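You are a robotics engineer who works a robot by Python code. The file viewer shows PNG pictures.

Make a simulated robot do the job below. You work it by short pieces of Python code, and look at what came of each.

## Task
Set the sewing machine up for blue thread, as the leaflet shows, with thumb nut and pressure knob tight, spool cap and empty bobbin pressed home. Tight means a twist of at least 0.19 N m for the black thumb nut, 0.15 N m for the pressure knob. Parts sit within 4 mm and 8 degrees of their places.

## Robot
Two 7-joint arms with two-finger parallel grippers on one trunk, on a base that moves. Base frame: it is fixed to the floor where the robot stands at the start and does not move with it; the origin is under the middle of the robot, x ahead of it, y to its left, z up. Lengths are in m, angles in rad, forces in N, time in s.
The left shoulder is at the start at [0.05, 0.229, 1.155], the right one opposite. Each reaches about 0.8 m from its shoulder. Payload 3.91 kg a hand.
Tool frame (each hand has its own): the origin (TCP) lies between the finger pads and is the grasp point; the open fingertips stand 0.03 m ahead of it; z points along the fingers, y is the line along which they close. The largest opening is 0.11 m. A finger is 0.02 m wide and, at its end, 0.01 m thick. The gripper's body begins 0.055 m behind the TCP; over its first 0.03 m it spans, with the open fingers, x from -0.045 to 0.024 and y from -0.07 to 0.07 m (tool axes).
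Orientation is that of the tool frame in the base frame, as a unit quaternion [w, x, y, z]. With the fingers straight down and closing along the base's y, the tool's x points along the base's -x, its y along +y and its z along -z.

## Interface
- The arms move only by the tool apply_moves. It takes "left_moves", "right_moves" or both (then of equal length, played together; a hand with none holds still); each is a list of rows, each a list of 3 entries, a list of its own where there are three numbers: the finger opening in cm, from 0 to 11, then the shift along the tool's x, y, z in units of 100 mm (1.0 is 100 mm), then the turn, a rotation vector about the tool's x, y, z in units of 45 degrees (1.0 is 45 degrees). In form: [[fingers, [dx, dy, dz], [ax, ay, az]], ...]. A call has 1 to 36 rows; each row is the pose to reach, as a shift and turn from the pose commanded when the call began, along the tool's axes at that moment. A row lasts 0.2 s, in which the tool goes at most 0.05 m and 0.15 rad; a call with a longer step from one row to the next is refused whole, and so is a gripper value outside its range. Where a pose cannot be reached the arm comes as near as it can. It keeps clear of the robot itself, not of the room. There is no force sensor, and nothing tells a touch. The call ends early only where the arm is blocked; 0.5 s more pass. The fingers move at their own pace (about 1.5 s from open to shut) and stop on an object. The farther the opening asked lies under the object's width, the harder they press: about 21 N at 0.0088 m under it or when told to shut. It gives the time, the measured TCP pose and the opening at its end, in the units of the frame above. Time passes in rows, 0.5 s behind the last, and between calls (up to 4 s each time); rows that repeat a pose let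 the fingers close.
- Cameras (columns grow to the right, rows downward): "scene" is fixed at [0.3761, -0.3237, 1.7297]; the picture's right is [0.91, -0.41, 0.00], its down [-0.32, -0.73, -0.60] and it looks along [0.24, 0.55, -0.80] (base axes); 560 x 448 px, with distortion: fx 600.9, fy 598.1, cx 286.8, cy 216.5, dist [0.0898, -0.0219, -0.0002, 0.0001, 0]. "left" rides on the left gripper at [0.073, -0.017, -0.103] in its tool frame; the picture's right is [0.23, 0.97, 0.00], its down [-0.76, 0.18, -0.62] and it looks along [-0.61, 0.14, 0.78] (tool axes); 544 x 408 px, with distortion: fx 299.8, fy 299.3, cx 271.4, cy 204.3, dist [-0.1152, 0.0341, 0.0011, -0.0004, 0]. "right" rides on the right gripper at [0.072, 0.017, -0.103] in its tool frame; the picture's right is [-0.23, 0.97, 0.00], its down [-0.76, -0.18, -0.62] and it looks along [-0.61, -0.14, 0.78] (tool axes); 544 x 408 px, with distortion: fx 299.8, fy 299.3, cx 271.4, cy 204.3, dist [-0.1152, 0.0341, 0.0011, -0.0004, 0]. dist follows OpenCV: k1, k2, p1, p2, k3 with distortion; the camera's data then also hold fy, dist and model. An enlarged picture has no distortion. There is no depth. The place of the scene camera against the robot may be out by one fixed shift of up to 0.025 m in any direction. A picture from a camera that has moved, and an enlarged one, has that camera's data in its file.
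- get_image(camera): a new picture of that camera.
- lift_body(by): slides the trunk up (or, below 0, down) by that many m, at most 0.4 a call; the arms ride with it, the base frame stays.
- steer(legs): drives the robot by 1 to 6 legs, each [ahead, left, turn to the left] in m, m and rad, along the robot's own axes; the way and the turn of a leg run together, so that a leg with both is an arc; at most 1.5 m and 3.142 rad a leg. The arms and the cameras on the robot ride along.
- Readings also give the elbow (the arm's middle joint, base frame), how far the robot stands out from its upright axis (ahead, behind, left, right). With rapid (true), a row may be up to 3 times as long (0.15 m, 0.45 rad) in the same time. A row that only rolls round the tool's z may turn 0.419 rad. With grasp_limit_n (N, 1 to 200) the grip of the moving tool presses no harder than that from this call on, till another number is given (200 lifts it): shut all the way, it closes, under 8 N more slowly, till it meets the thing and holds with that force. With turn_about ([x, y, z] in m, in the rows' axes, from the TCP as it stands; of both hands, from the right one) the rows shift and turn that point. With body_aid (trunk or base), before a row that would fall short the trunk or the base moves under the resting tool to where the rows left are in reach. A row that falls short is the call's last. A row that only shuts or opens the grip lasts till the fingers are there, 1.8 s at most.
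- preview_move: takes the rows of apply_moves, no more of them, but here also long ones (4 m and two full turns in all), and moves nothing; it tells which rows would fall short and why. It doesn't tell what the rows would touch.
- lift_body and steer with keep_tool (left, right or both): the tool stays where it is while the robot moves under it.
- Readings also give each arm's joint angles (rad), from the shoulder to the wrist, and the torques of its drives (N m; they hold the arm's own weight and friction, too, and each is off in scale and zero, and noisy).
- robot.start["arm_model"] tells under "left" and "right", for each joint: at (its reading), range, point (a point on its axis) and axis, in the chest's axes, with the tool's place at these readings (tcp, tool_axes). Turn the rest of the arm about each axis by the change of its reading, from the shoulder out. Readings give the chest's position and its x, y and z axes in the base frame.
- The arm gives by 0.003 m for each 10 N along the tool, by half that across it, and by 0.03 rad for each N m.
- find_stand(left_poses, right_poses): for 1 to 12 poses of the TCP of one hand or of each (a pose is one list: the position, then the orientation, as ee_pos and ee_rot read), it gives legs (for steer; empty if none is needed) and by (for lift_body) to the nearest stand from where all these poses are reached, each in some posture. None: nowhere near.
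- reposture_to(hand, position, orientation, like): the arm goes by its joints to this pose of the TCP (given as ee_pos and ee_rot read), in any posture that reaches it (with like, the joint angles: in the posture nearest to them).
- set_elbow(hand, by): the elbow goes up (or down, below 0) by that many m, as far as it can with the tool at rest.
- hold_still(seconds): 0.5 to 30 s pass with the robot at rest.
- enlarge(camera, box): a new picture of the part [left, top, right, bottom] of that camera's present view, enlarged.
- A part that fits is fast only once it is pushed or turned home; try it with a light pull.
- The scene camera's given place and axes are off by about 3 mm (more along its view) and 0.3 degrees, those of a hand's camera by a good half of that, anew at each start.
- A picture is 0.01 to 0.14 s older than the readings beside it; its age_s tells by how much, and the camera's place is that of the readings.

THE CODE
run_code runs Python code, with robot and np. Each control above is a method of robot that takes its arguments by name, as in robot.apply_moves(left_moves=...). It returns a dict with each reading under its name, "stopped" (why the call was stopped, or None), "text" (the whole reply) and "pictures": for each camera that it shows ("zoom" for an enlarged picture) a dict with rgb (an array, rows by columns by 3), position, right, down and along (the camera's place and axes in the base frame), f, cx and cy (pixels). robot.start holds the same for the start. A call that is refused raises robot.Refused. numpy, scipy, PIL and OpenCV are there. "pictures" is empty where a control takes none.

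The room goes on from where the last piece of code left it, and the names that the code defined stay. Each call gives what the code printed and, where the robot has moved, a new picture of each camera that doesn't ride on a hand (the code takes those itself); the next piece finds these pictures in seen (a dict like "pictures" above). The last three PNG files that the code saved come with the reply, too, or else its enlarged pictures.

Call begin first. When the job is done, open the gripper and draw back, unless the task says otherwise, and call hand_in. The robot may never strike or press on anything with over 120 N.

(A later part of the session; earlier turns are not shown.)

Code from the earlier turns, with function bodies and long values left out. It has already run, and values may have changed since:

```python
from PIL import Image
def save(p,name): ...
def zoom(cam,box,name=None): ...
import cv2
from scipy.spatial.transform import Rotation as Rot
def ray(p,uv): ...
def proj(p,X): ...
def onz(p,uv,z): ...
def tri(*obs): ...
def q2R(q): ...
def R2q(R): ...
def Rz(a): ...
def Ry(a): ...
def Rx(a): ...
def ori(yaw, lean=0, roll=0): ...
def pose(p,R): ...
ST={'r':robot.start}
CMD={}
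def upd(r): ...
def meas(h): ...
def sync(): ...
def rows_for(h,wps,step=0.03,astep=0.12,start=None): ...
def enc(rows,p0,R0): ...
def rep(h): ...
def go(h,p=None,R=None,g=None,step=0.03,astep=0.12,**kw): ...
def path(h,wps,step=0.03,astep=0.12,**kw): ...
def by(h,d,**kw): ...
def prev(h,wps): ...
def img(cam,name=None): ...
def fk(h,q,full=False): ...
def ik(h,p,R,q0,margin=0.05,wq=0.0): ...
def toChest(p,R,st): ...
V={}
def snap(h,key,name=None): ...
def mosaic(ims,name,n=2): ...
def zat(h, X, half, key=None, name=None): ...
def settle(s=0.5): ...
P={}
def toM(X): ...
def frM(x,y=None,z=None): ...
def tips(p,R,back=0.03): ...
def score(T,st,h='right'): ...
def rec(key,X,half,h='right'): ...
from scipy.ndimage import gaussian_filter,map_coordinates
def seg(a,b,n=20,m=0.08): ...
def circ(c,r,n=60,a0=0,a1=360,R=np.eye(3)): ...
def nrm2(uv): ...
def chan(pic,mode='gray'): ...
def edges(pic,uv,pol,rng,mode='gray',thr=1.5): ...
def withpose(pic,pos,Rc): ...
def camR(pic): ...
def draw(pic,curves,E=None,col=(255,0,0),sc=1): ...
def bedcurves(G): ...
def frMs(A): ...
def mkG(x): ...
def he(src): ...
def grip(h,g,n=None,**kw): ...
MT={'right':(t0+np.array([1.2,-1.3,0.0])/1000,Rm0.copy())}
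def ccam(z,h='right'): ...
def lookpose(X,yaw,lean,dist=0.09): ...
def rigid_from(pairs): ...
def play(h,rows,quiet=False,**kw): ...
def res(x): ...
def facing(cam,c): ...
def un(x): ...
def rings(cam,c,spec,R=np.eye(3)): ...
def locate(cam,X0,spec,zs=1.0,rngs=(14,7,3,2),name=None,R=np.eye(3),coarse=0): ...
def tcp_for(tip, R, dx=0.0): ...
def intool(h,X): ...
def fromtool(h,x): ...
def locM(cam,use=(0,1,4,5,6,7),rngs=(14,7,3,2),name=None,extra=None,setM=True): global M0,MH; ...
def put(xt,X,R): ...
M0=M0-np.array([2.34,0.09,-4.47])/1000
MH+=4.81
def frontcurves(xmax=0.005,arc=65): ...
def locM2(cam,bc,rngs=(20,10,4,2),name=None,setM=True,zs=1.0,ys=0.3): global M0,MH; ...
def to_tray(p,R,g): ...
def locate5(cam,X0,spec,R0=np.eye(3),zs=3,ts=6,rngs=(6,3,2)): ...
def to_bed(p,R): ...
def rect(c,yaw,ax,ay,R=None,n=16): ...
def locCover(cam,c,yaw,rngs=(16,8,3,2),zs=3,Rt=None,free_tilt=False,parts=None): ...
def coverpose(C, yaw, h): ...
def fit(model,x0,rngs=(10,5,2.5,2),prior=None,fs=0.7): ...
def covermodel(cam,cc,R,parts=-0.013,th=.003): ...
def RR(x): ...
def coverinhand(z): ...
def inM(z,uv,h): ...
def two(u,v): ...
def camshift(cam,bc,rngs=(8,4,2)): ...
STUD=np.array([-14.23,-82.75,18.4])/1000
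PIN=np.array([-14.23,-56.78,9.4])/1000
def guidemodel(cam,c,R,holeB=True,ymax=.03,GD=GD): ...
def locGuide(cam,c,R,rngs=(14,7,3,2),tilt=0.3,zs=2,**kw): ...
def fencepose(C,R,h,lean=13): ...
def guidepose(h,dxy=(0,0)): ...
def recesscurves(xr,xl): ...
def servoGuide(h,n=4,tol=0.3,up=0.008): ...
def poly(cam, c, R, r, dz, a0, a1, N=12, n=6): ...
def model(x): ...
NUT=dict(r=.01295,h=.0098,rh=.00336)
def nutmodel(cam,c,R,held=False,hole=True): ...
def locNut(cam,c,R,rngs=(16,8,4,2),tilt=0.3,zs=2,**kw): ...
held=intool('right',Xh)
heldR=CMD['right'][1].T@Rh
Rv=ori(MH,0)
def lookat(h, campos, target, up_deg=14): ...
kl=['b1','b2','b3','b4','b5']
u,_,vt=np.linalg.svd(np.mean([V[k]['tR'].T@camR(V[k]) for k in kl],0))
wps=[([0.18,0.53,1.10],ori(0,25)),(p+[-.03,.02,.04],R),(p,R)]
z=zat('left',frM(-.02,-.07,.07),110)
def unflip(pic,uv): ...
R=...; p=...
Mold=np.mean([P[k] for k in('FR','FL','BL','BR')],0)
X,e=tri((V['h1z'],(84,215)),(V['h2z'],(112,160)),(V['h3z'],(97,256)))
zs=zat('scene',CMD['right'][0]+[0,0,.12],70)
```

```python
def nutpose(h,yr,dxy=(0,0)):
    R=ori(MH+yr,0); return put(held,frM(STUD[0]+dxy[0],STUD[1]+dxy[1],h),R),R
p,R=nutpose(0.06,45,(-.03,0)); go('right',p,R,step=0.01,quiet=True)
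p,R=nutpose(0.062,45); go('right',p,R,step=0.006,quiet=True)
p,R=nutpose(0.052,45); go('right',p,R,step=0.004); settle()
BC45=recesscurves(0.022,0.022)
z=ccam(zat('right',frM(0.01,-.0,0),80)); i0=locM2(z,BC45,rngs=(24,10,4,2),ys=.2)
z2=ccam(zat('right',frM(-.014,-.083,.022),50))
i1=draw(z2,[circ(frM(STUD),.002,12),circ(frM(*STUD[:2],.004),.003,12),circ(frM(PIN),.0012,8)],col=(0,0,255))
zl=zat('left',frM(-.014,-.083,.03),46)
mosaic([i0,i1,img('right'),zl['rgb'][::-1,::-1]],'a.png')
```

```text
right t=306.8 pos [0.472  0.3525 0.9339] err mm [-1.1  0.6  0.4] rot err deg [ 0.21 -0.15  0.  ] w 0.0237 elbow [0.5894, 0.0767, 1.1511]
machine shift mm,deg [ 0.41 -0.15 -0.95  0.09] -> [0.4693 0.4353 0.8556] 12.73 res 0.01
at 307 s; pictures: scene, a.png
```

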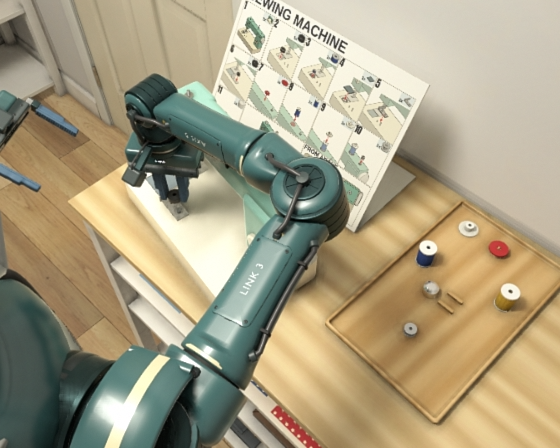

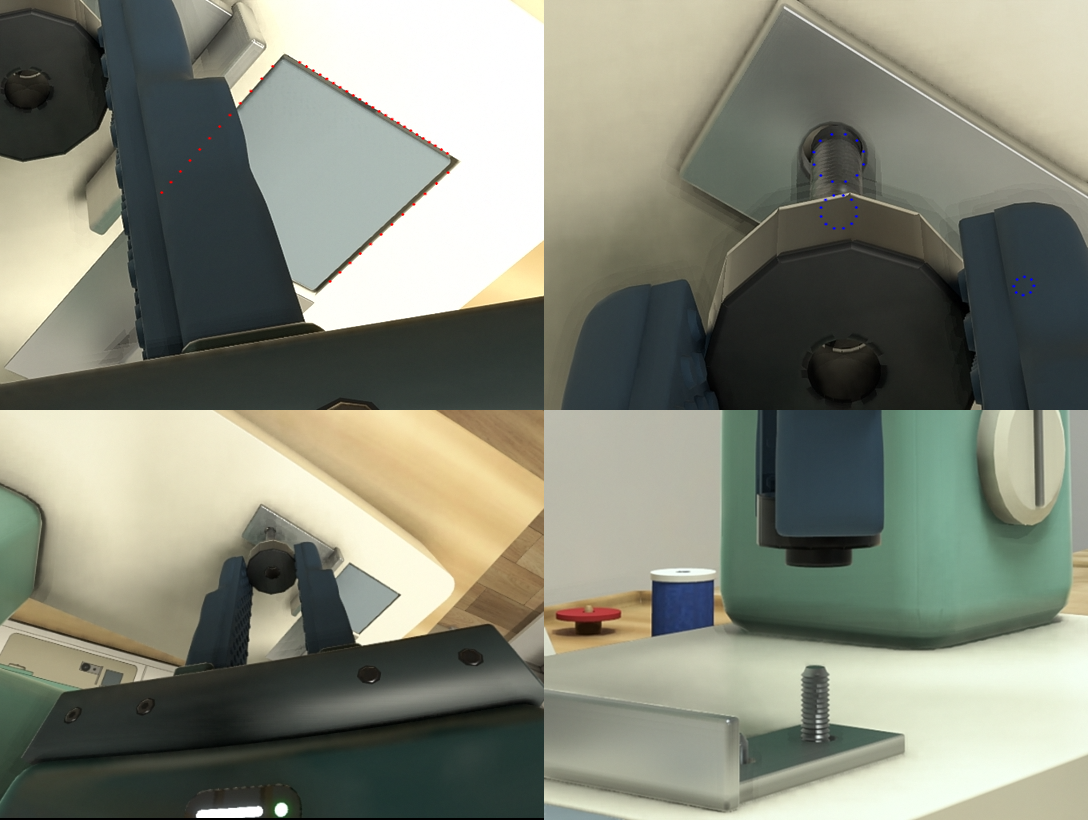

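```python
def cylfit(cam,c,r,z0,z1,rngs=(8,4,2),mode='log',pol=0,n=10):
    # sideways offset (mm, picture right) and radius of an upright cylinder from its two silhouettes
    d=np.array(c)-cam['position']; d[2]=0; d/=np.linalg.norm(d); s=np.cross([0,0,1.],d); s*=np.sign(s@cam['right'])
    def model(x): return [(cam,seg(c+s*(x[0]+k*x[1])/1000+[0,0,z0],c+s*(x[0]+k*x[1])/1000+[0,0,z1],n,0),pol*k,mode) for k in(-1,1)]
    x,E,m=fit(model,[0,r*1000],rngs=rngs,prior=lambda x:np.array([(x[1]-r*1000)/.5]))
    return x[0],x[1],s,[k[1] for k in model(x)]
def sidecheck(cs,rs,zs,cn,rn,zn,half=46,at=None):
    zl=zat('left',cs+[0,0,.008] if at is None else at,half)
    a,ra,s,c1=cylfit(zl,cs,rs,*zs,rngs=(14,6,3,2)); b,rb,s,c2=cylfit(zl,cn+s*a/1000,rn,*zn,rngs=(10,5,2))
    off=b+(cn-cs)@s*1000
    print('side: fixed r %.2f (shift %.2f), part r %.2f, part offset %.2f along'%(ra,a,rb,off),(Rz(MH).T@s)[:2].round(2))
    return off,s,draw(zl,c1+c2)[::-1,::-1]
# reference for the stud in the right camera at this pose
a,ra,s,c1=cylfit(z2,frM(STUD),.003,-.013,-.008,rngs=(5,3,2)); print('right cam: stud offset',a,ra,Rz(MH).T@s)
STUD=STUD+Rz(MH).T@s*a/1000
p,R=nutpose(0.0345,45); go('right',p,R,step=0.003); settle()
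BC45=recesscurves(-0.014,0.015)
z=ccam(zat('right',frM(0.0,-.0,0),80)); i0=locM2(z,BC45,rngs=(14,7,3,2),ys=.2); print('nut-stud',((toM(fromtool('right',held))-STUD)*1000).round(2))
off,s,i1=sidecheck(frM(STUD),.003,(-.009,-.003),fromtool('right',held),.007,(-.0132,-.011))
mosaic([i0,i1],'a.png')
```

```text
right cam: stud offset -0.29439537238021823 2.9587732034303906 [-0.5254  0.8509  0.    ]
right t=309.0 pos [0.4745 0.351  0.9162] err mm [ 0.7 -0.6  1.2] rot err deg [ 0.16 -0.05 -0.09] w 0.0237 elbow [0.5897, 0.0768, 1.1445]
machine shift mm,deg [-1.09  0.68 -0.08  0.08] -> [0.4682 0.436  0.8555] 12.81 res 0.01 
nut-stud [ 0.79 -0.89 16.18]
side: fixed r 2.66 (shift 0.78), part r 6.77, part offset -0.25 along [0.8 0.6]
at 310 s; pictures: scene, a.png
```

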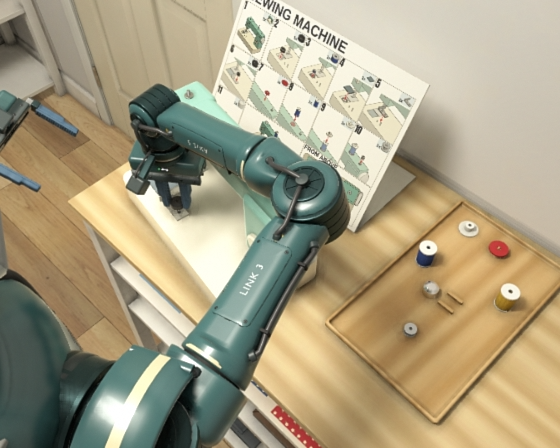

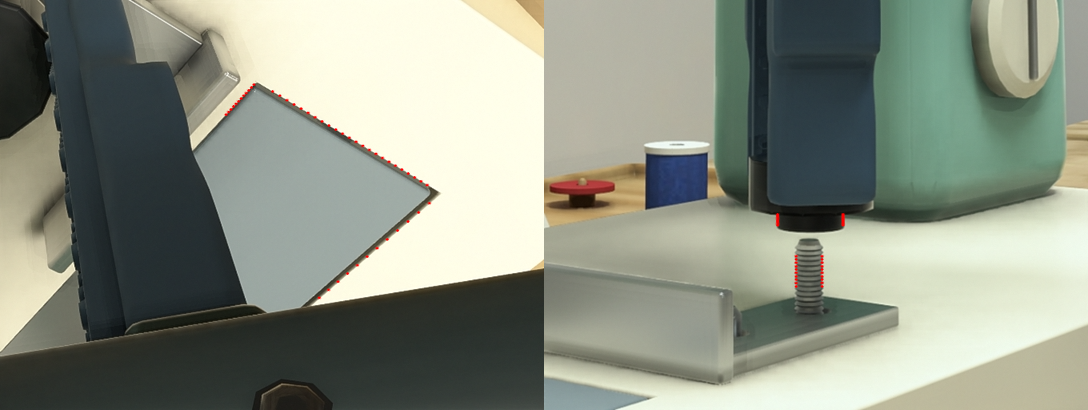

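```python
STUD=STUD+np.array([.8,.6,0])*0.00035
for it in range(5):
    p,R=nutpose(0.0340,45); path('right',[(p+[0,0,.007],R),(p,R)],step=0.003,quiet=True); settle()
    z=ccam(zat('right',frM(0.0,-.0,0),80)); i0=locM2(z,BC45,rngs=(14,7,3,2),ys=.2); e=(toM(fromtool('right',held))-STUD)*1000; print('nut-stud',e.round(2),'along side axis %.2f'%(e[:2]@[.8,.6]))
    off,s,i1=sidecheck(frM(STUD),.003,(-.009,-.003),fromtool('right',held),.0068,(-.0132,-.011))
    if np.linalg.norm(e[:2])<0.35 and abs(off)<0.35: break
mosaic([i0,i1],'a.png')
```

```text
machine shift mm,deg [0.08 0.53 0.44 0.09] -> [0.4683 0.4365 0.856 ] 12.9 res 0.01 
nut-stud [-0.32 -0.48 15.16] along side axis -0.55
side: fixed r 2.65 (shift -0.11), part r 6.82, part offset -0.52 along [0.81 0.59]
machine shift mm,deg [0.75 0.08 0.24 0.09] -> [0.4691 0.4366 0.8562] 12.99 res 0.01 
nut-stud [-0.89  0.12 15.36] along side axis -0.64
side: fixed r 2.66 (shift -0.73), part r 6.83, part offset -0.62 along [0.81 0.59]
machine shift mm,deg [-0.09 -0.46 -0.88 -0.21] -> [0.469  0.4361 0.8553] 12.78 res 0.01 
nut-stud [ 0.5   0.38 16.48] along side axis 0.63
side: fixed r 2.64 (shift -0.16), part r 6.76, part offset 0.92 along [0.8 0.6]
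machine shift mm,deg [-0.01 -0.11  0.18  0.11] -> [0.469  0.436  0.8555] 12.89 res 0.01 
nut-stud [-0.12  0.13 15.42] along side axis -0.02
side: fixed r 2.65 (shift -0.18), part r 6.86, part offset -0.02 along [0.8  0.59]
at 318 s; pictures: scene, a.png
```

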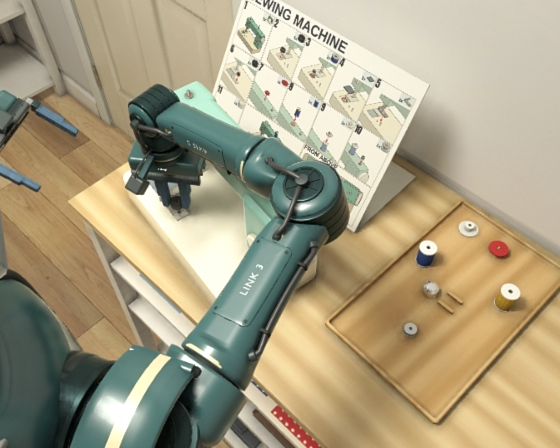

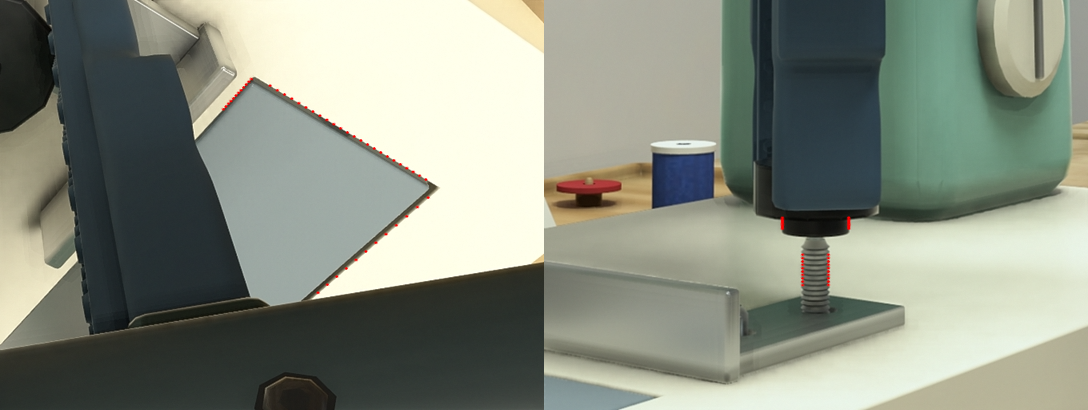

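```python
def trackM(cam,bc,rngs=(16,8,3,2)):
    # where the hand really is relative to the command: returns the hand's offset (mm, M axes)
    def model(x): return [(cam,M0+x[:3]/1000+c[0]@Rz(MH+x[3]).T)+tuple(c[1:]) for c in bc]
    x,E,m=fit(model,[0,0,0,0],rngs=rngs,prior=lambda x:np.array([x[2]/5*.7,x[3]/.15*.7]))
    return -(Rz(MH).T@x[:3]),m
def zerr(h='right'): return ((meas(h)[0]-CMD[h][0])*1000).round(1)
for k in range(1,9):
    by('right',[0,0,-0.002],step=0.002,quiet=True); settle()
    z=ccam(zat('right',frM(0.0,0,0),80)); o,m=trackM(z,BC45); hc=toM(fromtool('right',held))[2]*1000
    print('cmd top %.1f'%hc,'true off',o.round(2),'res %.2f'%m,'read',zerr(),ST['r']['right_joint torques'])
    if o[2]>1.3 or m>.3: break
zl=zat('left',frM(-.014,-.083,.02),46); z2=ccam(zat('right',fromtool('right',held),46)); _,_,i2=locNut(z2,fromtool('right',held),CMD['right'][1]@heldR,held=True,tilt=3,rngs=(8,4,2))
mosaic([zl['rgb'][::-1,::-1],i2],'a.png')
```

```text
cmd top 31.8 true off [-0.2  -0.08 -0.94] res 0.01 read [-0.8 -0.7  0.1] [12.7, -0.19, 6.99, -2.07, -0.13, -0.24, 0.02]
cmd top 29.8 true off [-0.09 -0.01 -0.44] res 0.00 read [ 0.  -0.6  0. ] [12.3, -1.1, 6.5, -1.64, -0.16, -0.31, 0.05]
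cmd top 27.8 true off [-0.18 -0.02 -0.52] res 0.01 read [ 0.4 -1.2  0.2] [12.97, -0.82, 6.57, -1.95, -0.13, -0.2, 0.03]
cmd top 25.8 true off [-0.23 -0.05 -0.58] res 0.01 read [ 0.1 -0.3 -0.2] [12.91, -1.1, 7.28, -1.57, -0.21, -0.27, 0.05]
cmd top 23.8 true off [-0.27 -0.09 -0.69] res 0.01 read [ 0.3 -1.6  0.5] [12.84, -0.59, 6.86, -1.71, -0.13, -0.28, 0.0]
cmd top 21.8 true off [ 0.06 -0.34  1.06] res 0.03 read [-0.2 -1.1  0.7] [11.59, 0.07, 5.86, -1.69, -0.14, -0.06, 0.11]
cmd top 19.8 true off [ 0.16 -0.44  3.2 ] res 0.02 read [-0.2 -1.1  2.7] [10.36, -1.46, 4.35, -0.86, 0.18, -0.15, 0.12]
nut [0.4732 0.3517 0.8763] shift [-0.63 -0.62  0.99 -0.01  0.56 -5.51] res 0.16
at 324 s; pictures: scene, a.png
```

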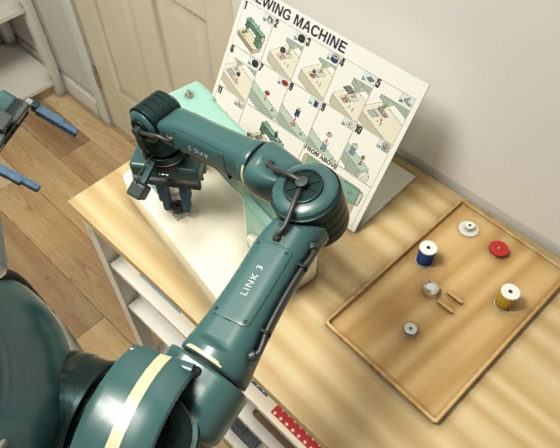

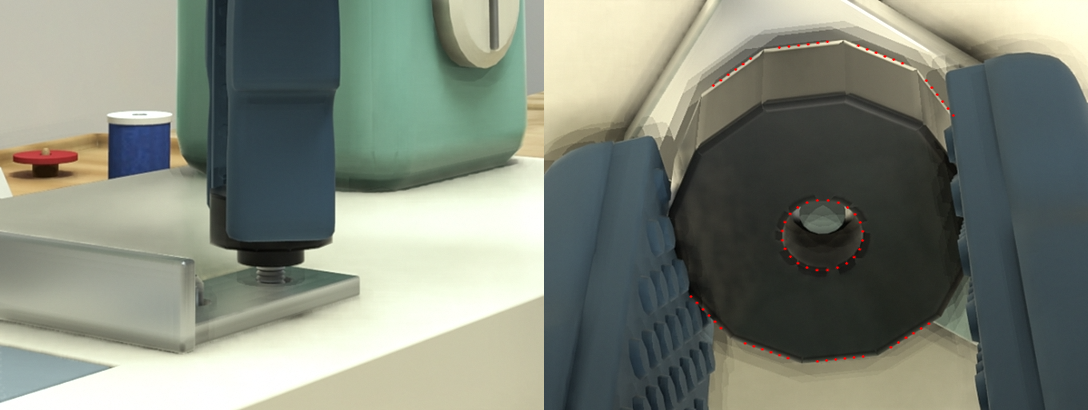

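```python
def hubz(zguess,zl=None):
    zl=zl or zat('left',frM(-.014,-.083,.02),46)
    a=facing(zl,frM(STUD)); c=frM(STUD[0],STUD[1],zguess/1000)
    x,E,m=fit(lambda x:[(zl,circ(c+[0,0,x[0]/1000],.0068,14,a-50,a+50),1,'log')],[0.],rngs=(10,4,2))
    return zguess+x[0],m,draw(zl,[circ(c+[0,0,x[0]/1000],.0068,14,a-50,a+50)])[::-1,::-1]
def t7(n=4,h='right'):
    T=[]
    for i in range(n): T.append(upd(robot.hold_still(seconds=0.5))[h+'_joint torques'])
    return np.mean(T,0)
by('right',[0,0,0.002],step=0.002,quiet=True); settle()
hz,m,i0=hubz(9); print('hub z',hz,m,t7().round(2),zerr())
ims=[i0]
def turn(h,deg,dz=0,astep=0.1,**kw):
    p,R=CMD[h]; return go(h,p+[0,0,dz],Rz(deg)@R,astep=astep,quiet=True,**kw)
for k in range(3):
    turn('right',-30); T=t7(3); hz,m,i=hubz(hz); print('hub z %.2f'%hz,round(m,2),T.round(2),zerr(),'w',ST['r']['right_gripper_width'],np.degrees(Rot.from_matrix(meas('right')[1]@CMD['right'][1].T).as_rotvec()).round(2)); ims.append(i)
    if abs(T[6])>0.25: break
mosaic(ims,'a.png')
z2=ccam(zat('right',fromtool('right',held),46)); _,_,i2=locNut(z2,fromtool('right',held)+[0,0,.001],CMD['right'][1]@heldR@Rz(-5),held=True,tilt=3,rngs=(12,6,3,2)); Image.fromarray(i2).save('b.png')
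```

```text
hub z 7.782148815264983 0.19118563419288137 [11.59 -0.71  5.64 -1.48 -0.14 -0.3  -0.  ] [-0.2 -1.1  0.7]
hub z 7.70 0.25 [11.62 -0.83  5.73 -1.6  -0.08 -0.33  0.06] [ 0.  -1.3  0.6] w 0.023 [ 0.22  0.06 -0.24]
hub z 7.67 1.99 [11.59 -1.98  6.2  -2.04 -0.15 -0.96 -0.  ] [-0.1 -1.3  0.5] w 0.023 [-0.23 -0.22 -0.19]
hub z 7.62 2.45 [11.49 -1.61  6.32 -2.42 -0.24 -0.93 -0.  ] [-0.5 -0.9  0.3] w 0.023 [-0.22  0.06 -0.3 ]
nut [0.4733 0.3527 0.8771] shift [-0.05  0.04 -1.26 -0.08 -0.52 -1.09] res 0.24
at 336 s; pictures: scene, a.png, b.png
```

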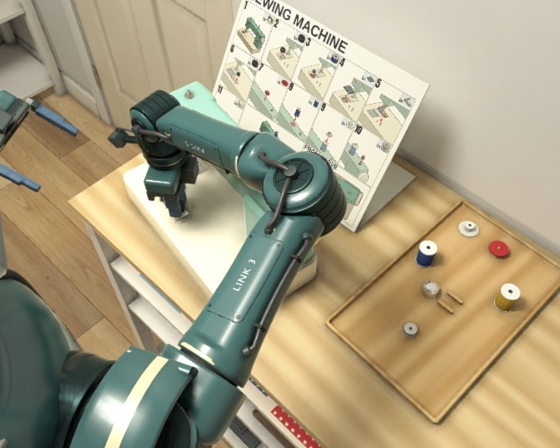

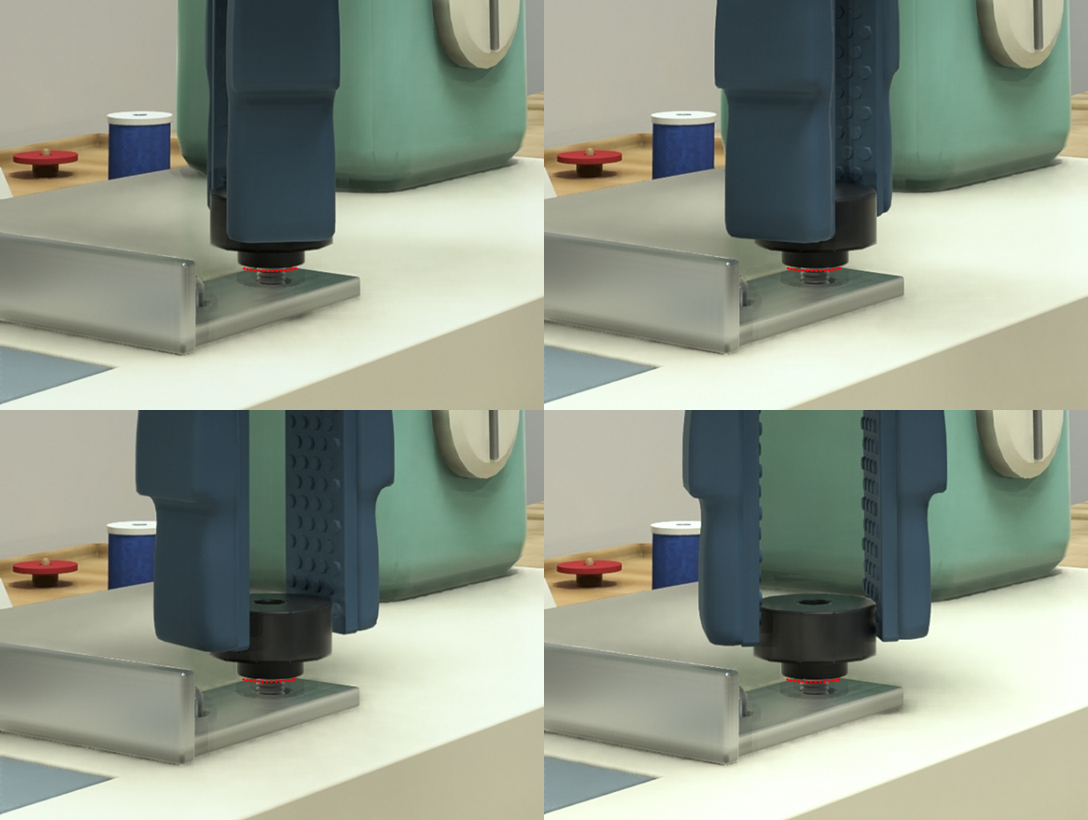

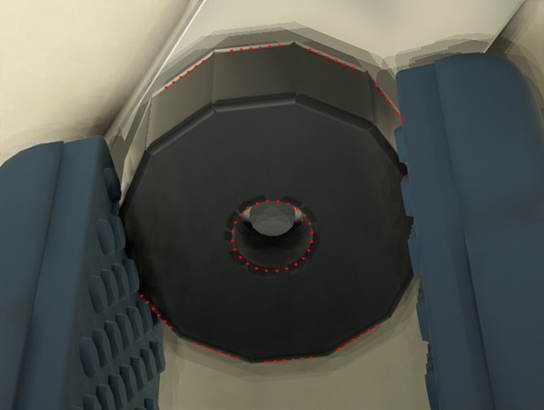

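```python
pL=img('left'); uvc=proj(pL,frM(-.014,-.083,.014)); BOX=[int(uvc[0]-45),int(uvc[1]-34),int(uvc[0]+45),int(uvc[1]+34)]
def sidepic():
    return dict(zoom('left',BOX))
def hubz(zguess,zl=None,rngs=(6,3,2)):
    zl=zl or sidepic(); a=facing(zl,frM(STUD)); c=SREF.copy(); c[2]+=zguess/1000
    # lower edge of the nut's wide part, on the stretch that no finger hides at +45 deg, and of the hub
    cs=lambda x:[circ(c+[0,0,x[0]/1000],.0068,8,a-62,a-30),circ(c+[0,0,x[0]/1000],.0068,8,a+30,a+62)]
    x,E,m=fit(lambda x:[(zl,k,HP,'log') for k in cs(x)],[0.],rngs=rngs)
    return zguess+x[0],m,draw(zl,cs(x))[::-1,::-1]
SREF=frM(STUD[0],STUD[1],0); zl=sidepic()
a=facing(zl,SREF); k=circ(SREF+[0,0,.0085],.0068,8,a-62,a-30); uv=proj(zl,k); n=nrm2(uv)
print([round(float(map_coordinates(chan(zl),(uv+n*s).T[::-1],order=1).mean())) for s in range(-8,9,2)])
for HP in(1,-1): print(HP,hubz(8.5,zl)[:2])
Image.fromarray(cv2.resize(hubz(8.5,zl)[2][130:330,170:400],None,fx=4,fy=4,interpolation=cv2.INTER_CUBIC)).save('a.png')
```

```text
[87, 97, 107, 66, 30, 30, 31, 30, 30]
1 (np.float64(7.4399028700717285), 2.3601126301779534)
-1 (np.float64(8.078947333263963), 0.2479467762028878)
at 336 s; pictures: a.png
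```

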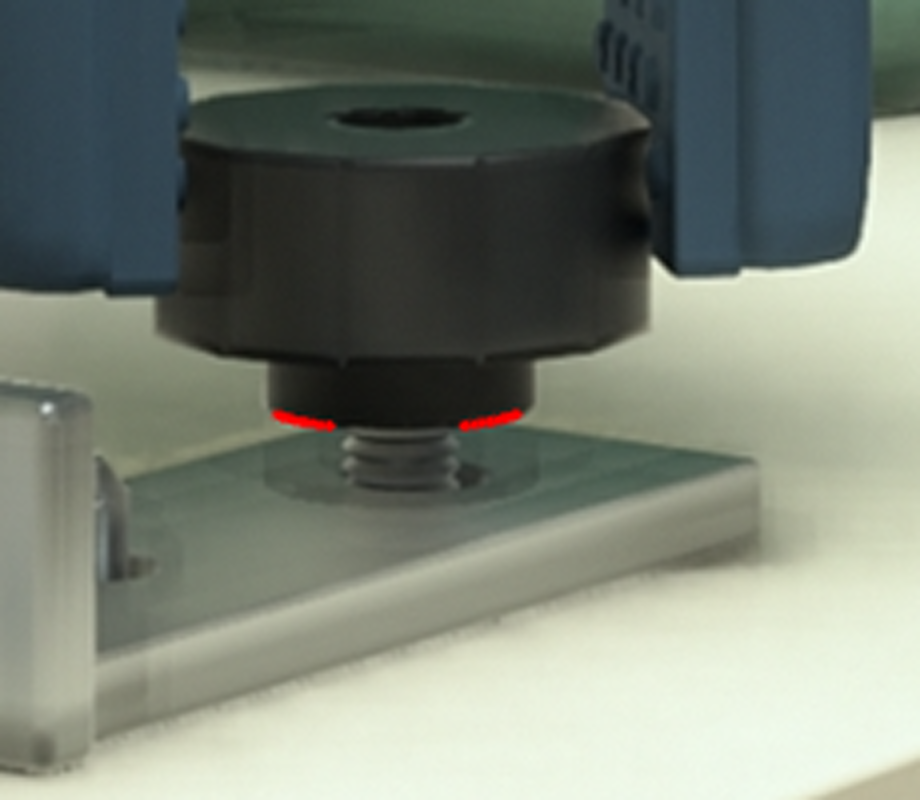

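```python
HP=-1; ZREF=zl
def sidepic():
    z=dict(zoom('left',BOX)); return withpose(z,ZREF['position'],camR(ZREF))
hz=8.08; NYAW=MH-45+(Rot.from_matrix(ori(0,0)@heldR).as_euler('zyx',degrees=True)[0])-6.1
NTOP=fromtool('right',held)+[0,0,0.0003]
def regrip_nut(show=False):
    global NTOP,NYAW
    grip('right',3.15)
    yr=45
    R=ori(MH+yr,0); go('right',put(held,NTOP,R),R,astep=0.14,quiet=True); settle()
    z=ccam(zat('right',NTOP,46)); C,Rn,im=locNut(z,NTOP,Rz(NYAW),held=True,rngs=(18,9,4,2))
    NYAW=np.degrees(np.arctan2(Rn[1,0],Rn[0,0])); dy=((NYAW+15-(MH+yr))+15)%30-15
    if np.linalg.norm(C-NTOP)<0.003: NTOP=np.r_[C[:2],0.5*(C[2]+NTOP[2])]
    R=ori(MH+yr+np.clip(dy,-15,4),0); go('right',put(held,NTOP,R),R,quiet=True)
    w=grip('right',0); return im,dy,w
def stroke_nut(steps=(45,45),pitch=1.0,lim=0.2):
    global NTOP,NYAW,hz
    for d in steps:
        dz=-pitch*d/360/1000; turn('right',-d,dz); NYAW-=d; NTOP=NTOP+[0,0,dz]; T=t7(2); hz,m,i=hubz(hz)
        print('   turned %d hub z %.2f'%(d,hz),round(m,2),'T7 %.2f'%T[6],'T5,6',T[4:6].round(2),zerr(),'w',ST['r']['right_gripper_width'])
        if abs(T[6]-0.02)>lim: return False,i
    return True,i
ims=[]
for k in range(4):
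    im,dy,w=regrip_nut(); print('regrip dy %.1f'%dy,w); ok,i=stroke_nut()
    if k in(0,3): ims+=[im,i]
    if not ok: break
mosaic(ims,'a.png')
```

```text
nut [0.4733 0.3524 0.8795] shift [-0.09 -0.26  1.89  0.01 -0.09  0.23] res 0.25
regrip dy -6.2 0.0241
   turned 45 hub z 8.13 0.27 T7 0.02 T5,6 [-0.17 -0.35] [-0.6 -1.5 -1.5] w 0.0241
   turned 45 hub z 8.03 0.31 T7 -0.04 T5,6 [-0.11 -0.3 ] [-1.2 -1.1 -1.4] w 0.0235
Traceback (most recent call last):
  File "code87", line 12, in regrip_nut
    z=ccam(zat('right',NTOP,46)); C,Rn,im=locNut(z,NTOP,Rz(NYAW),held=True,rngs=(18,9,4,2))
                                          ~~~~~~^^^^^^^^^^^^^^^^^^^^^^^^^^^^^^^^^^^^^^^^^^^
  File "code76", line 9, in locNut
    x,E,m=fit(lambda x:nutmodel(cam,*f(x),**kw),np.zeros(6),rngs=rngs,prior=lambda x:np.r_[x[2]/zs,x[3:5]/tilt])
          ~~~^^^^^^^^^^^^^^^^^^^^^^^^^^^^^^^^^^^^^^^^^^^^^^^^^^^^^^^^^^^^^^^^^^^^^^^^^^^^^^^^^^^^^^^^^^^^^^^^^^^
  File "code50", line 11, in fit
    s=least_squares(res,x,loss='soft_l1' if rg>4 else 'cauchy',f_scale=fs); x=s.x
  File "code50", line 7, in res
    r=[((proj(c[0],c[1])-e)*n).sum(1)[ok] for c,(e,n,ok) in zip(model(x),E)]
         ~~~~~~~~~~~~~~~^~
ValueError: operands could not be broadcast together with shapes (24,2) (6,2)
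at 351 s; pictures: scene, 741_zoom.png, 745_zoom.png, 750_zoom.png
```

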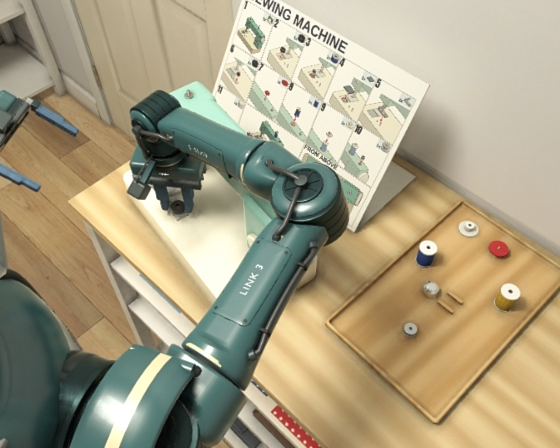

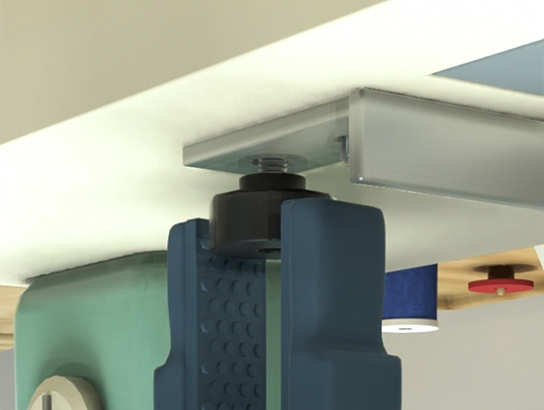

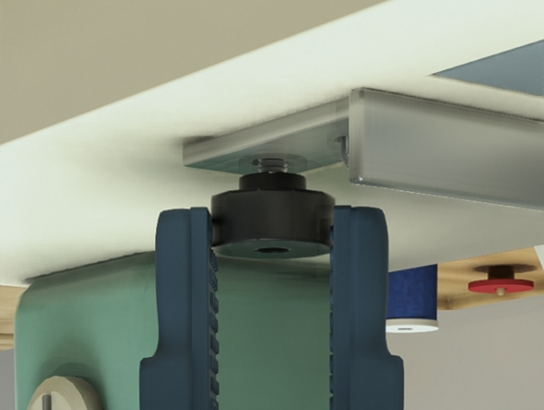

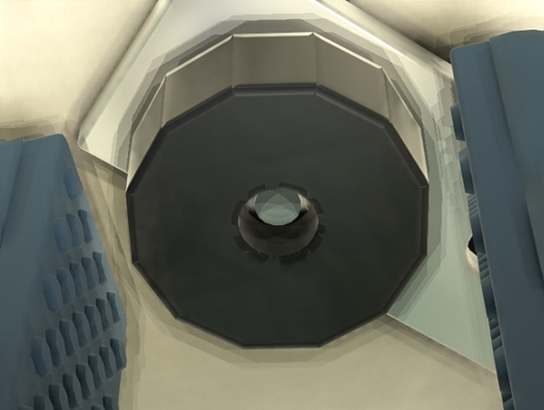

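```python
def polyidx(cam,c,R,a0,a1,N=12):
    d=R.T@(cam['position']-c); a=np.degrees(np.arctan2(d[1],d[0])); return [i for i in range(N) if ((i+.5)*360/N-a-a0)%360<=a1-a0]
def polyside(c,R,r,dz,i,N=12,n=6):
    t0_,t1_=np.radians([i*360/N,(i+1)*360/N]); return seg(c+R@np.array([r*np.cos(t0_),r*np.sin(t0_),dz]),c+R@np.array([r*np.cos(t1_),r*np.sin(t1_),dz]),n,.2)
def locNut(cam,c,R,rngs=(16,8,4,2),tilt=0.3,zs=2,yaws=(0,),quiet=False,**kw):
    best=None
    for y0 in yaws:
        R0=R@Rz(y0); it=polyidx(cam,c,R0,115,245); ib=polyidx(cam,c,R0,-62,62)
        def mod(c,R): return [(cam,polyside(c,R,NUT['r'],0,i),0) for i in it]+[(cam,polyside(c,R,NUT['r'],-NUT['h'],i),0) for i in ib]+[(cam,circ(c,NUT['rh'],24,R=R),0)]
        f=lambda x:(c+x[:3]/1000,R0@Rot.from_rotvec(np.radians(x[3:6])).as_matrix())
        x,E,m=fit(lambda x:mod(*f(x)),np.zeros(6),rngs=rngs,prior=lambda x:np.r_[x[2]/zs,x[3:5]/tilt])
        if best is None or m<best[0]: best=(m,x,y0,f(x),[k[1] for k in mod(*f(x))])
    m,x,y0,(C,R2),cs=best
    if not quiet: print('nut',C,'shift',x[:3].round(2),'yaw off %.1f'%(y0+x[5]),'res %.2f'%m)
    return C,R2,draw(cam,cs)
def regshift(z,ref,box):
    x0,y0,x1,y1=box; a=chan(ref,'log')[y0:y1,x0:x1].astype(np.float32); b=chan(z,'log')[y0:y1,x0:x1].astype(np.float32)
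    W=np.eye(2,3,dtype=np.float32); cv2.findTransformECC(a,b,W,cv2.MOTION_TRANSLATION,(3,100,1e-5),None,3); return W[:,2]
def sidepic():
    z=dict(zoom('left',BOX)); z=withpose(z,ZREF['position'],camR(ZREF)); s=regshift(z,ZREF,(330,50,540,150)); z['cx']=ZREF['cx']+s[0]; z['cy']=ZREF['cy']+s[1]; z['s']=s; return z
zl=sidepic(); print(zl['s'],hubz(8,zl)[:2])
def regrip_nut():
    global NTOP,NYAW
    grip('right',3.15); yr=45
    R=ori(MH+yr,0); go('right',put(held,NTOP,R),R,astep=0.14,quiet=True); settle()
    z=ccam(zat('right',NTOP,46)); C,Rn,im=locNut(z,NTOP,Rz(NYAW),rngs=(18,9,4,2),yaws=(0,-10,10))
    NYAW=np.degrees(np.arctan2(Rn[1,0],Rn[0,0])); dy=((NYAW+15-(MH+yr))+15)%30-15
    if np.linalg.norm(C-NTOP)<0.003: NTOP=np.r_[C[:2],0.5*(C[2]+NTOP[2])]
    go('right',put(held,NTOP,R),R,quiet=True)
    w=grip('right',0); return im,dy,w
ims=[]
for k in range(3):
    im,dy,w=regrip_nut(); print('regrip dy %.1f'%dy,w); ok,i=stroke_nut()
    if k in(0,2): ims+=[im,i]
    if not ok: break
mosaic(ims,'a.png')
```

```text
[-0.9305  0.7061] (np.float64(7.764484999906823), 0.2198993581195658)
nut [0.4735 0.3525 0.8776] shift [ 0.21  0.16 -0.77] yaw off -5.1 res 0.15
regrip dy -11.4 0.0233
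   turned 45 hub z 7.68 0.22 T7 0.01 T5,6 [-0.56 -0.76] [-0.9 -1.2  0.9] w 0.0234
   turned 45 hub z 7.64 0.0 T7 0.06 T5,6 [-0.64 -0.94] [-1.  -1.4  0.8] w 0.0234
nut [0.4731 0.3515 0.8789] shift [-0.45 -1.    1.18] yaw off 4.2 res 0.37
regrip dy -7.2 0.0235
   turned 45 hub z 7.33 0.24 T7 -0.01 T5,6 [-0.08 -0.28] [-0.3 -0.4  0. ] w 0.0235
   turned 45 hub z 7.21 0.2 T7 0.02 T5,6 [-0.12 -0.32] [-0.4 -0.3  0.1] w 0.0235
nut [0.473  0.3512 0.8782] shift [-0.05 -0.27  0.21] yaw off -0.9 res 0.13
regrip dy -8.1 0.0237
   turned 45 hub z 7.15 0.01 T7 0.04 T5,6 [-0.44  0.15] [0.3 0.2 0.4] w 0.0237
   turned 45 hub z 6.97 0.05 T7 0.07 T5,6 [-0.4   0.15] [-0.2  0.8 -0.7] w 0.0237
at 381 s; pictures: scene, a.png
```

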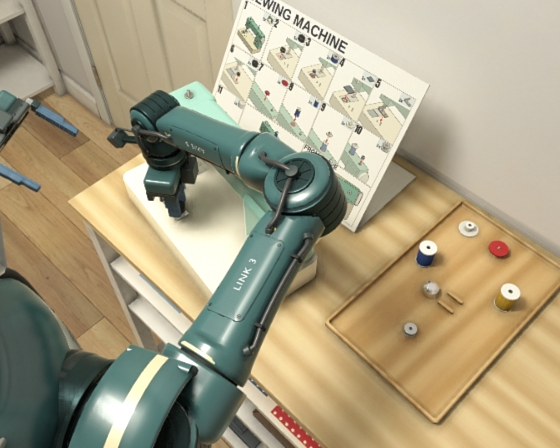

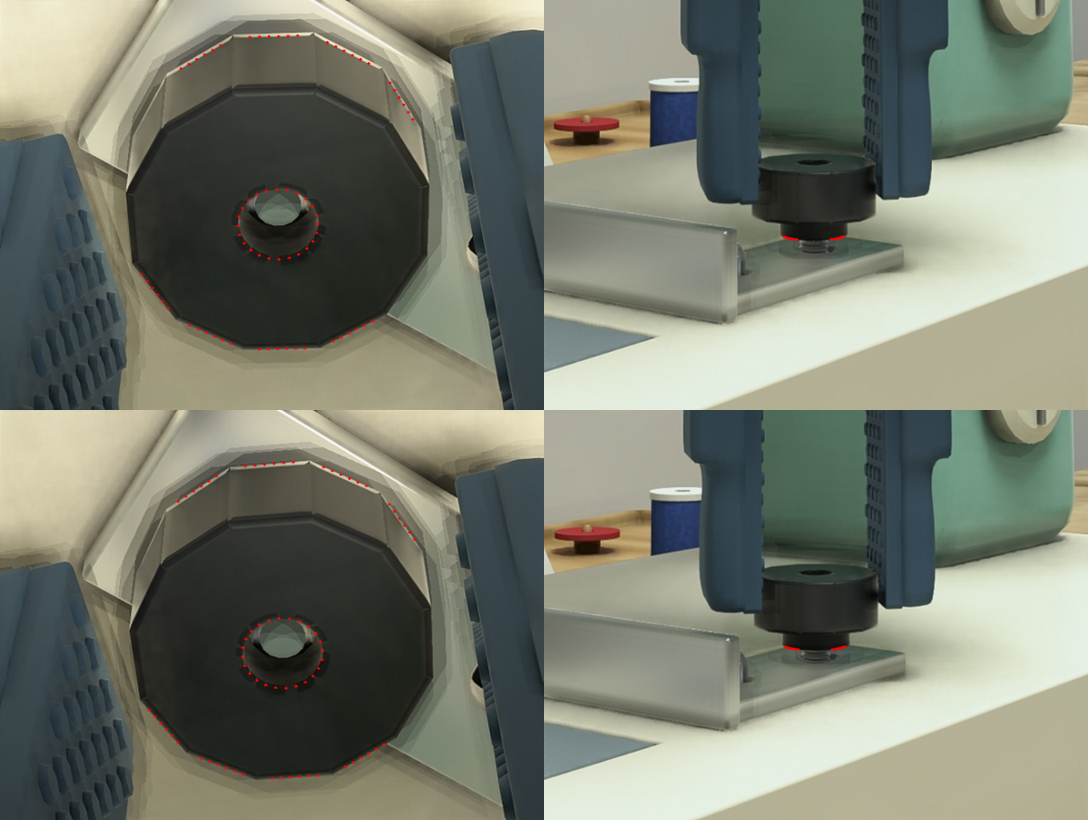

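```python
for k in range(9):
    im,dy,w=regrip_nut(); ok,i=stroke_nut(lim=0.14)
    if not ok or hz<5.0: break
mosaic([im,i],'a.png')
Image.fromarray(cv2.resize(sidepic()['rgb'][::-1,::-1][130:330,170:400],None,fx=4,fy=4,interpolation=cv2.INTER_CUBIC)).save('b.png')
```

```text
nut [0.4731 0.3516 0.8786] shift [0.1  0.39 0.7 ] yaw off 0.5 res 0.13
   turned 45 hub z 6.89 0.19 T7 0.02 T5,6 [-0.12 -0.26] [-0.5  0.5  0.8] w 0.0234
   turned 45 hub z 6.72 0.18 T7 0.03 T5,6 [-0.48  0.22] [-0.4 -0.7  0.5] w 0.0234
nut [0.4729 0.3517 0.8782] shift [-0.2   0.07  0.22] yaw off 0.1 res 0.14
   turned 45 hub z 6.61 0.25 T7 0.07 T5,6 [ 0.52 -0.41] [0.2 0.5 0.1] w 0.0235
   turned 45 hub z 6.49 0.13 T7 0.02 T5,6 [ 0.56 -0.42] [0.2 0.7 0.1] w 0.0235
nut [0.4737 0.352  0.8783] shift [0.82 0.27 0.4 ] yaw off -0.2 res 0.13
   turned 45 hub z 6.34 0.21 T7 0.01 T5,6 [-0.56  0.08] [-0.   0.2 -1.1] w 0.0235
   turned 45 hub z 6.33 0.03 T7 0.01 T5,6 [-0.54 -0.7 ] [ 0.1  0.2 -1.1] w 0.0235
nut [0.4741 0.3519 0.8758] shift [ 0.36 -0.03 -1.97] yaw off 0.4 res 0.22
   turned 45 hub z 6.11 0.26 T7 -0.01 T5,6 [-0.1  -0.34] [-0.  -1.4 -0. ] w 0.023
   turned 45 hub z 5.99 0.2 T7 -0.01 T5,6 [-0.16 -0.32] [-0.1 -1.7  0. ] w 0.023
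nut [0.4729 0.3521 0.8758] shift [-1.21  0.17 -0.72] yaw off -0.5 res 0.25
   turned 45 hub z 5.89 0.26 T7 -0.02 T5,6 [ 0.09 -0.93] [ 0.3 -0.6 -0.8] w 0.0233
   turned 45 hub z 5.77 0.27 T7 0.06 T5,6 [ 0.16 -0.9 ] [ 0.3 -0.8 -0.9] w 0.0233
nut [0.4738 0.3515 0.8771] shift [ 0.9  -0.59  1.14] yaw off 0.2 res 0.19
   turned 45 hub z 5.63 0.25 T7 0.01 T5,6 [-0.43  0.18] [-0.2 -0.3  0.4] w 0.0233
   turned 45 hub z 5.55 0.05 T7 -0.02 T5,6 [-0.24 -0.34] [-0.1 -0.1  0.4] w 0.0233
nut [0.4739 0.3519 0.8755] shift [ 0.16  0.34 -0.79] yaw off -0.1 res 0.22
   turned 45 hub z 5.34 0.27 T7 0.03 T5,6 [-0.48  0.12] [ 0.  -1.2 -0.5] w 0.0235
   turned 45 hub z 5.37 0.02 T7 0.03 T5,6 [-0.54 -0.63] [ 0.  -1.3 -0.4] w 0.0235
nut [0.4733 0.3518 0.8743] shift [-0.6  -0.09 -1.33] yaw off -0.3 res 0.25
   turned 45 hub z 5.15 0.27 T7 0.10 T5,6 [ 0.22 -0.73] [-0.6 -0.6 -1. ] w 0.0232
   turned 45 hub z 5.09 0.13 T7 0.05 T5,6 [-0.5  -0.82] [-0.5 -0.5 -0.9] w 0.0232
nut [0.4733 0.3513 0.8759] shift [-0.02 -0.51  1.17] yaw off 0.3 res 0.13
   turned 45 hub z 4.89 0.25 T7 -0.03 T5,6 [-0.76 -0.18] [-1.  -0.1 -0.1] w 0.0234
   turned 45 hub z 4.78 0.0 T7 0.03 T5,6 [0.01 0.74] [-0.9  0.3 -0.1] w 0.0234
at 478 s; pictures: scene, a.png, b.png
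```

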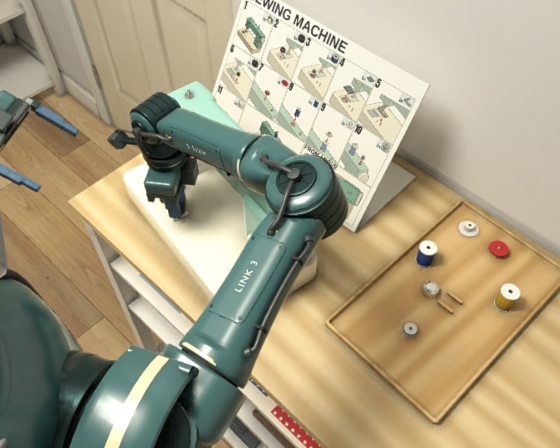

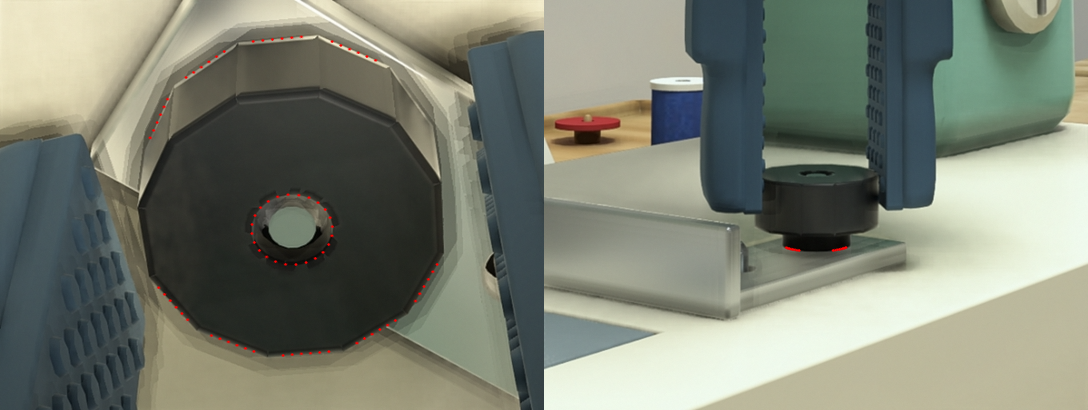

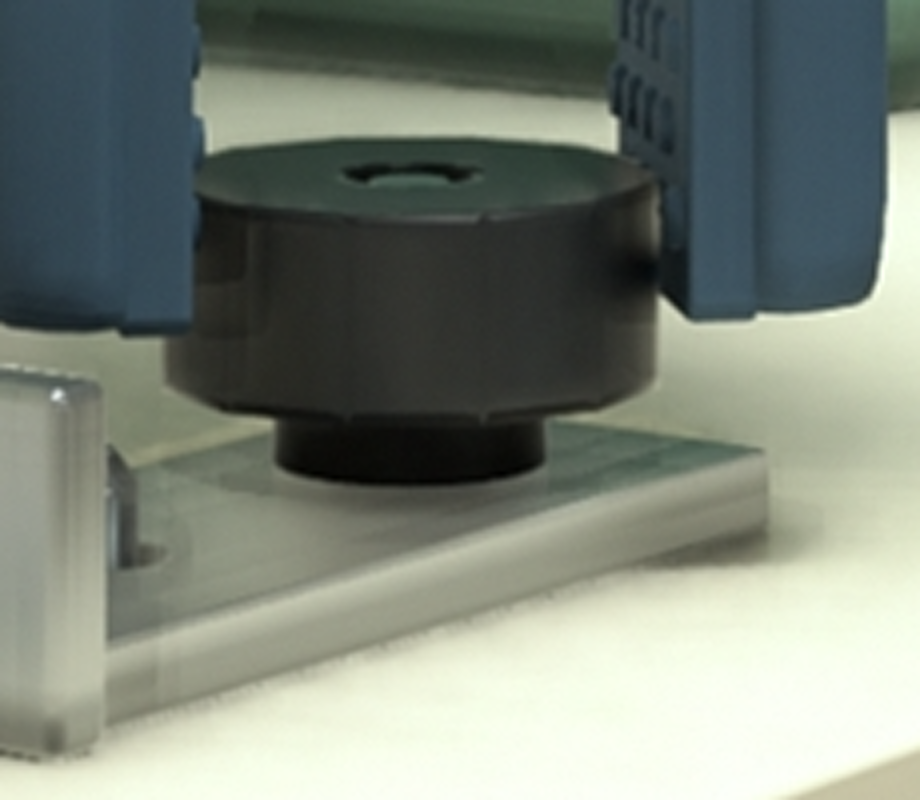

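```python
for k in range(6):
    im,dy,w=regrip_nut(); print('dy %.1f'%dy,'T7 at grip %.2f'%t7(2)[6]); ok,i=stroke_nut(steps=(15,)*6,lim=0.13)
    if not ok: break
z=ccam(zat('right',NTOP,46)); C,Rn,i2=locNut(z,NTOP,Rz(NYAW),rngs=(18,9,4,2),yaws=(0,-10,10))
mosaic([i2,i],'a.png'); print(t7(6).round(3))
```

```text
nut [0.4739 0.3517 0.8743] shift [ 0.6   0.46 -0.73] yaw off 0.2 res 0.25
dy -7.3 T7 at grip 0.04
   turned 15 hub z 4.67 0.23 T7 0.08 T5,6 [0.29 0.38] [ 0.6 -0.3  1.1] w 0.0235
   turned 15 hub z 4.64 0.23 T7 0.01 T5,6 [ 0.42 -0.08] [ 0.7 -0.6  1.2] w 0.0235
   turned 15 hub z 4.59 0.26 T7 0.01 T5,6 [0.32 0.12] [ 0.7 -0.6  0.3] w 0.0235
   turned 15 hub z 4.60 0.25 T7 -0.01 T5,6 [-0.16 -0.28] [ 0.7 -0.8  0.4] w 0.0235
   turned 15 hub z 4.58 0.23 T7 0.03 T5,6 [ 0.12 -0.77] [ 0.6 -1.   0.3] w 0.0235
   turned 15 hub z 4.53 0.23 T7 -0.04 T5,6 [-0.15 -0.36] [-0.1 -2.   1.1] w 0.0235
nut [0.4738 0.3523 0.8737] shift [-0.11  0.58 -0.78] yaw off 0.4 res 0.25
dy -6.9 T7 at grip 0.02
   turned 15 hub z 4.52 0.21 T7 0.04 T5,6 [0.29 0.29] [-0.1  0.3  0.3] w 0.0236
   turned 15 hub z 4.37 0.23 T7 0.04 T5,6 [0.36 0.29] [0.1 0.  0.3] w 0.0236
   turned 15 hub z 4.40 0.23 T7 0.02 T5,6 [-0.28 -0.4 ] [ 1.1 -1.4  0.4] w 0.0236
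   turned 15 hub z 4.40 0.23 T7 0.05 T5,6 [ 0.08 -0.73] [ 1.  -1.6  0.4] w 0.0236
   turned 15 hub z 4.45 0.23 T7 0.09 T5,6 [-0.27 -1.28] [ 0.9 -1.7  0.4] w 0.0236
   turned 15 hub z 4.42 0.23 T7 0.09 T5,6 [-0.26 -1.34] [ 0.2  0.5 -0.2] w 0.0236
nut [0.4737 0.3524 0.873 ] shift [-0.08  0.14 -0.76] yaw off 0.7 res 0.21
dy -6.2 T7 at grip 0.04
   turned 15 hub z 4.43 0.25 T7 0.14 T5,6 [-0.75 -0.16] [ 0.1 -0.6  0.2] w 0.0235
   turned 15 hub z 4.38 0.26 T7 0.12 T5,6 [-0.2  -0.24] [ 0.1 -0.7  0.2] w 0.0235
   turned 15 hub z 4.34 0.26 T7 0.07 T5,6 [-0.23 -0.28] [ 0.2 -0.9  0.3] w 0.0235
   turned 15 hub z 4.32 0.26 T7 0.10 T5,6 [-0.2 -0.5] [ 0.1 -1.   0.3] w 0.0235
   turned 15 hub z 4.39 0.26 T7 0.17 T5,6 [-0.4  -0.97] [-0.  -1.   0.4] w 0.0235
nut [0.4734 0.3526 0.8735] shift [-0.35  0.15  0.31] yaw off 0.1 res 0.20
[14.037 -0.535  7.982 -3.305 -0.46  -0.953  0.102]
at 534 s; pictures: scene, a.png
```

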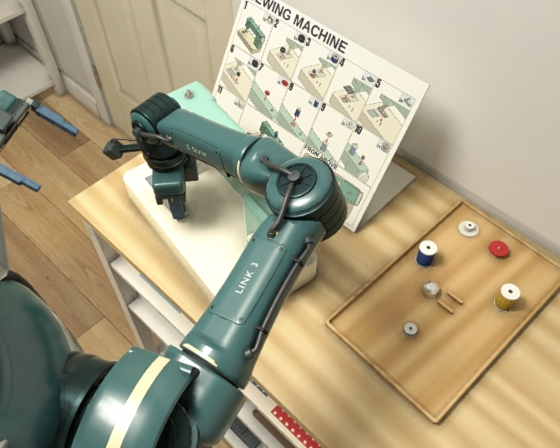

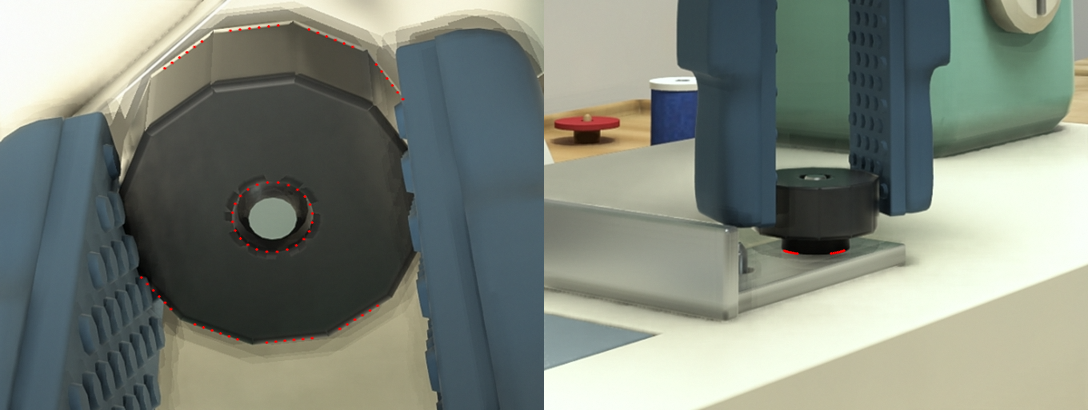

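```python
def tighten_nut(n,d=15,goal=0.29):
    global NYAW
    for k in range(n):
        r=turn('right',-d); NYAW-=d; T=t7(4)
        z=ccam(zat('right',NTOP,46)); C,Rn,i2=locNut(z,NTOP,Rz(NYAW),rngs=(14,7,3,2),quiet=True); ny=np.degrees(np.arctan2(Rn[1,0],Rn[0,0])); sl=(ny-NYAW+15)%30-15; NYAW+=sl
        print('   T7 end of move %.2f rest %.3f'%(r['right_joint torques'][6],T[6]),'slip %.1f'%sl,T[4:6].round(2),ST['r']['right_gripper_width'])
        if T[6]>goal or sl>6: return True,i2
    return False,i2
done,i2=tighten_nut(1)
for k in range(2):
    if done: break
    im,dy,w=regrip_nut(); done,i2=tighten_nut(6)
print(done,hubz(hz)[:2]); mosaic([i2,sidepic()['rgb'][::-1,::-1]],'a.png')
```

```text
T7 end of move 0.38 rest 0.130 slip 1.2 [-0.28 -1.28] 0.0236
nut [0.4741 0.3528 0.8735] shift [0.37 0.34 0.27] yaw off -0.0 res 0.23
   T7 end of move 0.41 rest 0.120 slip 0.4 [-0.02 -0.28] 0.0237
   T7 end of move 0.28 rest 0.133 slip 12.2 [ 0.18 -0.9 ] 0.025
True (np.float64(4.365854081738914), 0.37519981118209866)
at 548 s; pictures: scene, a.png
```

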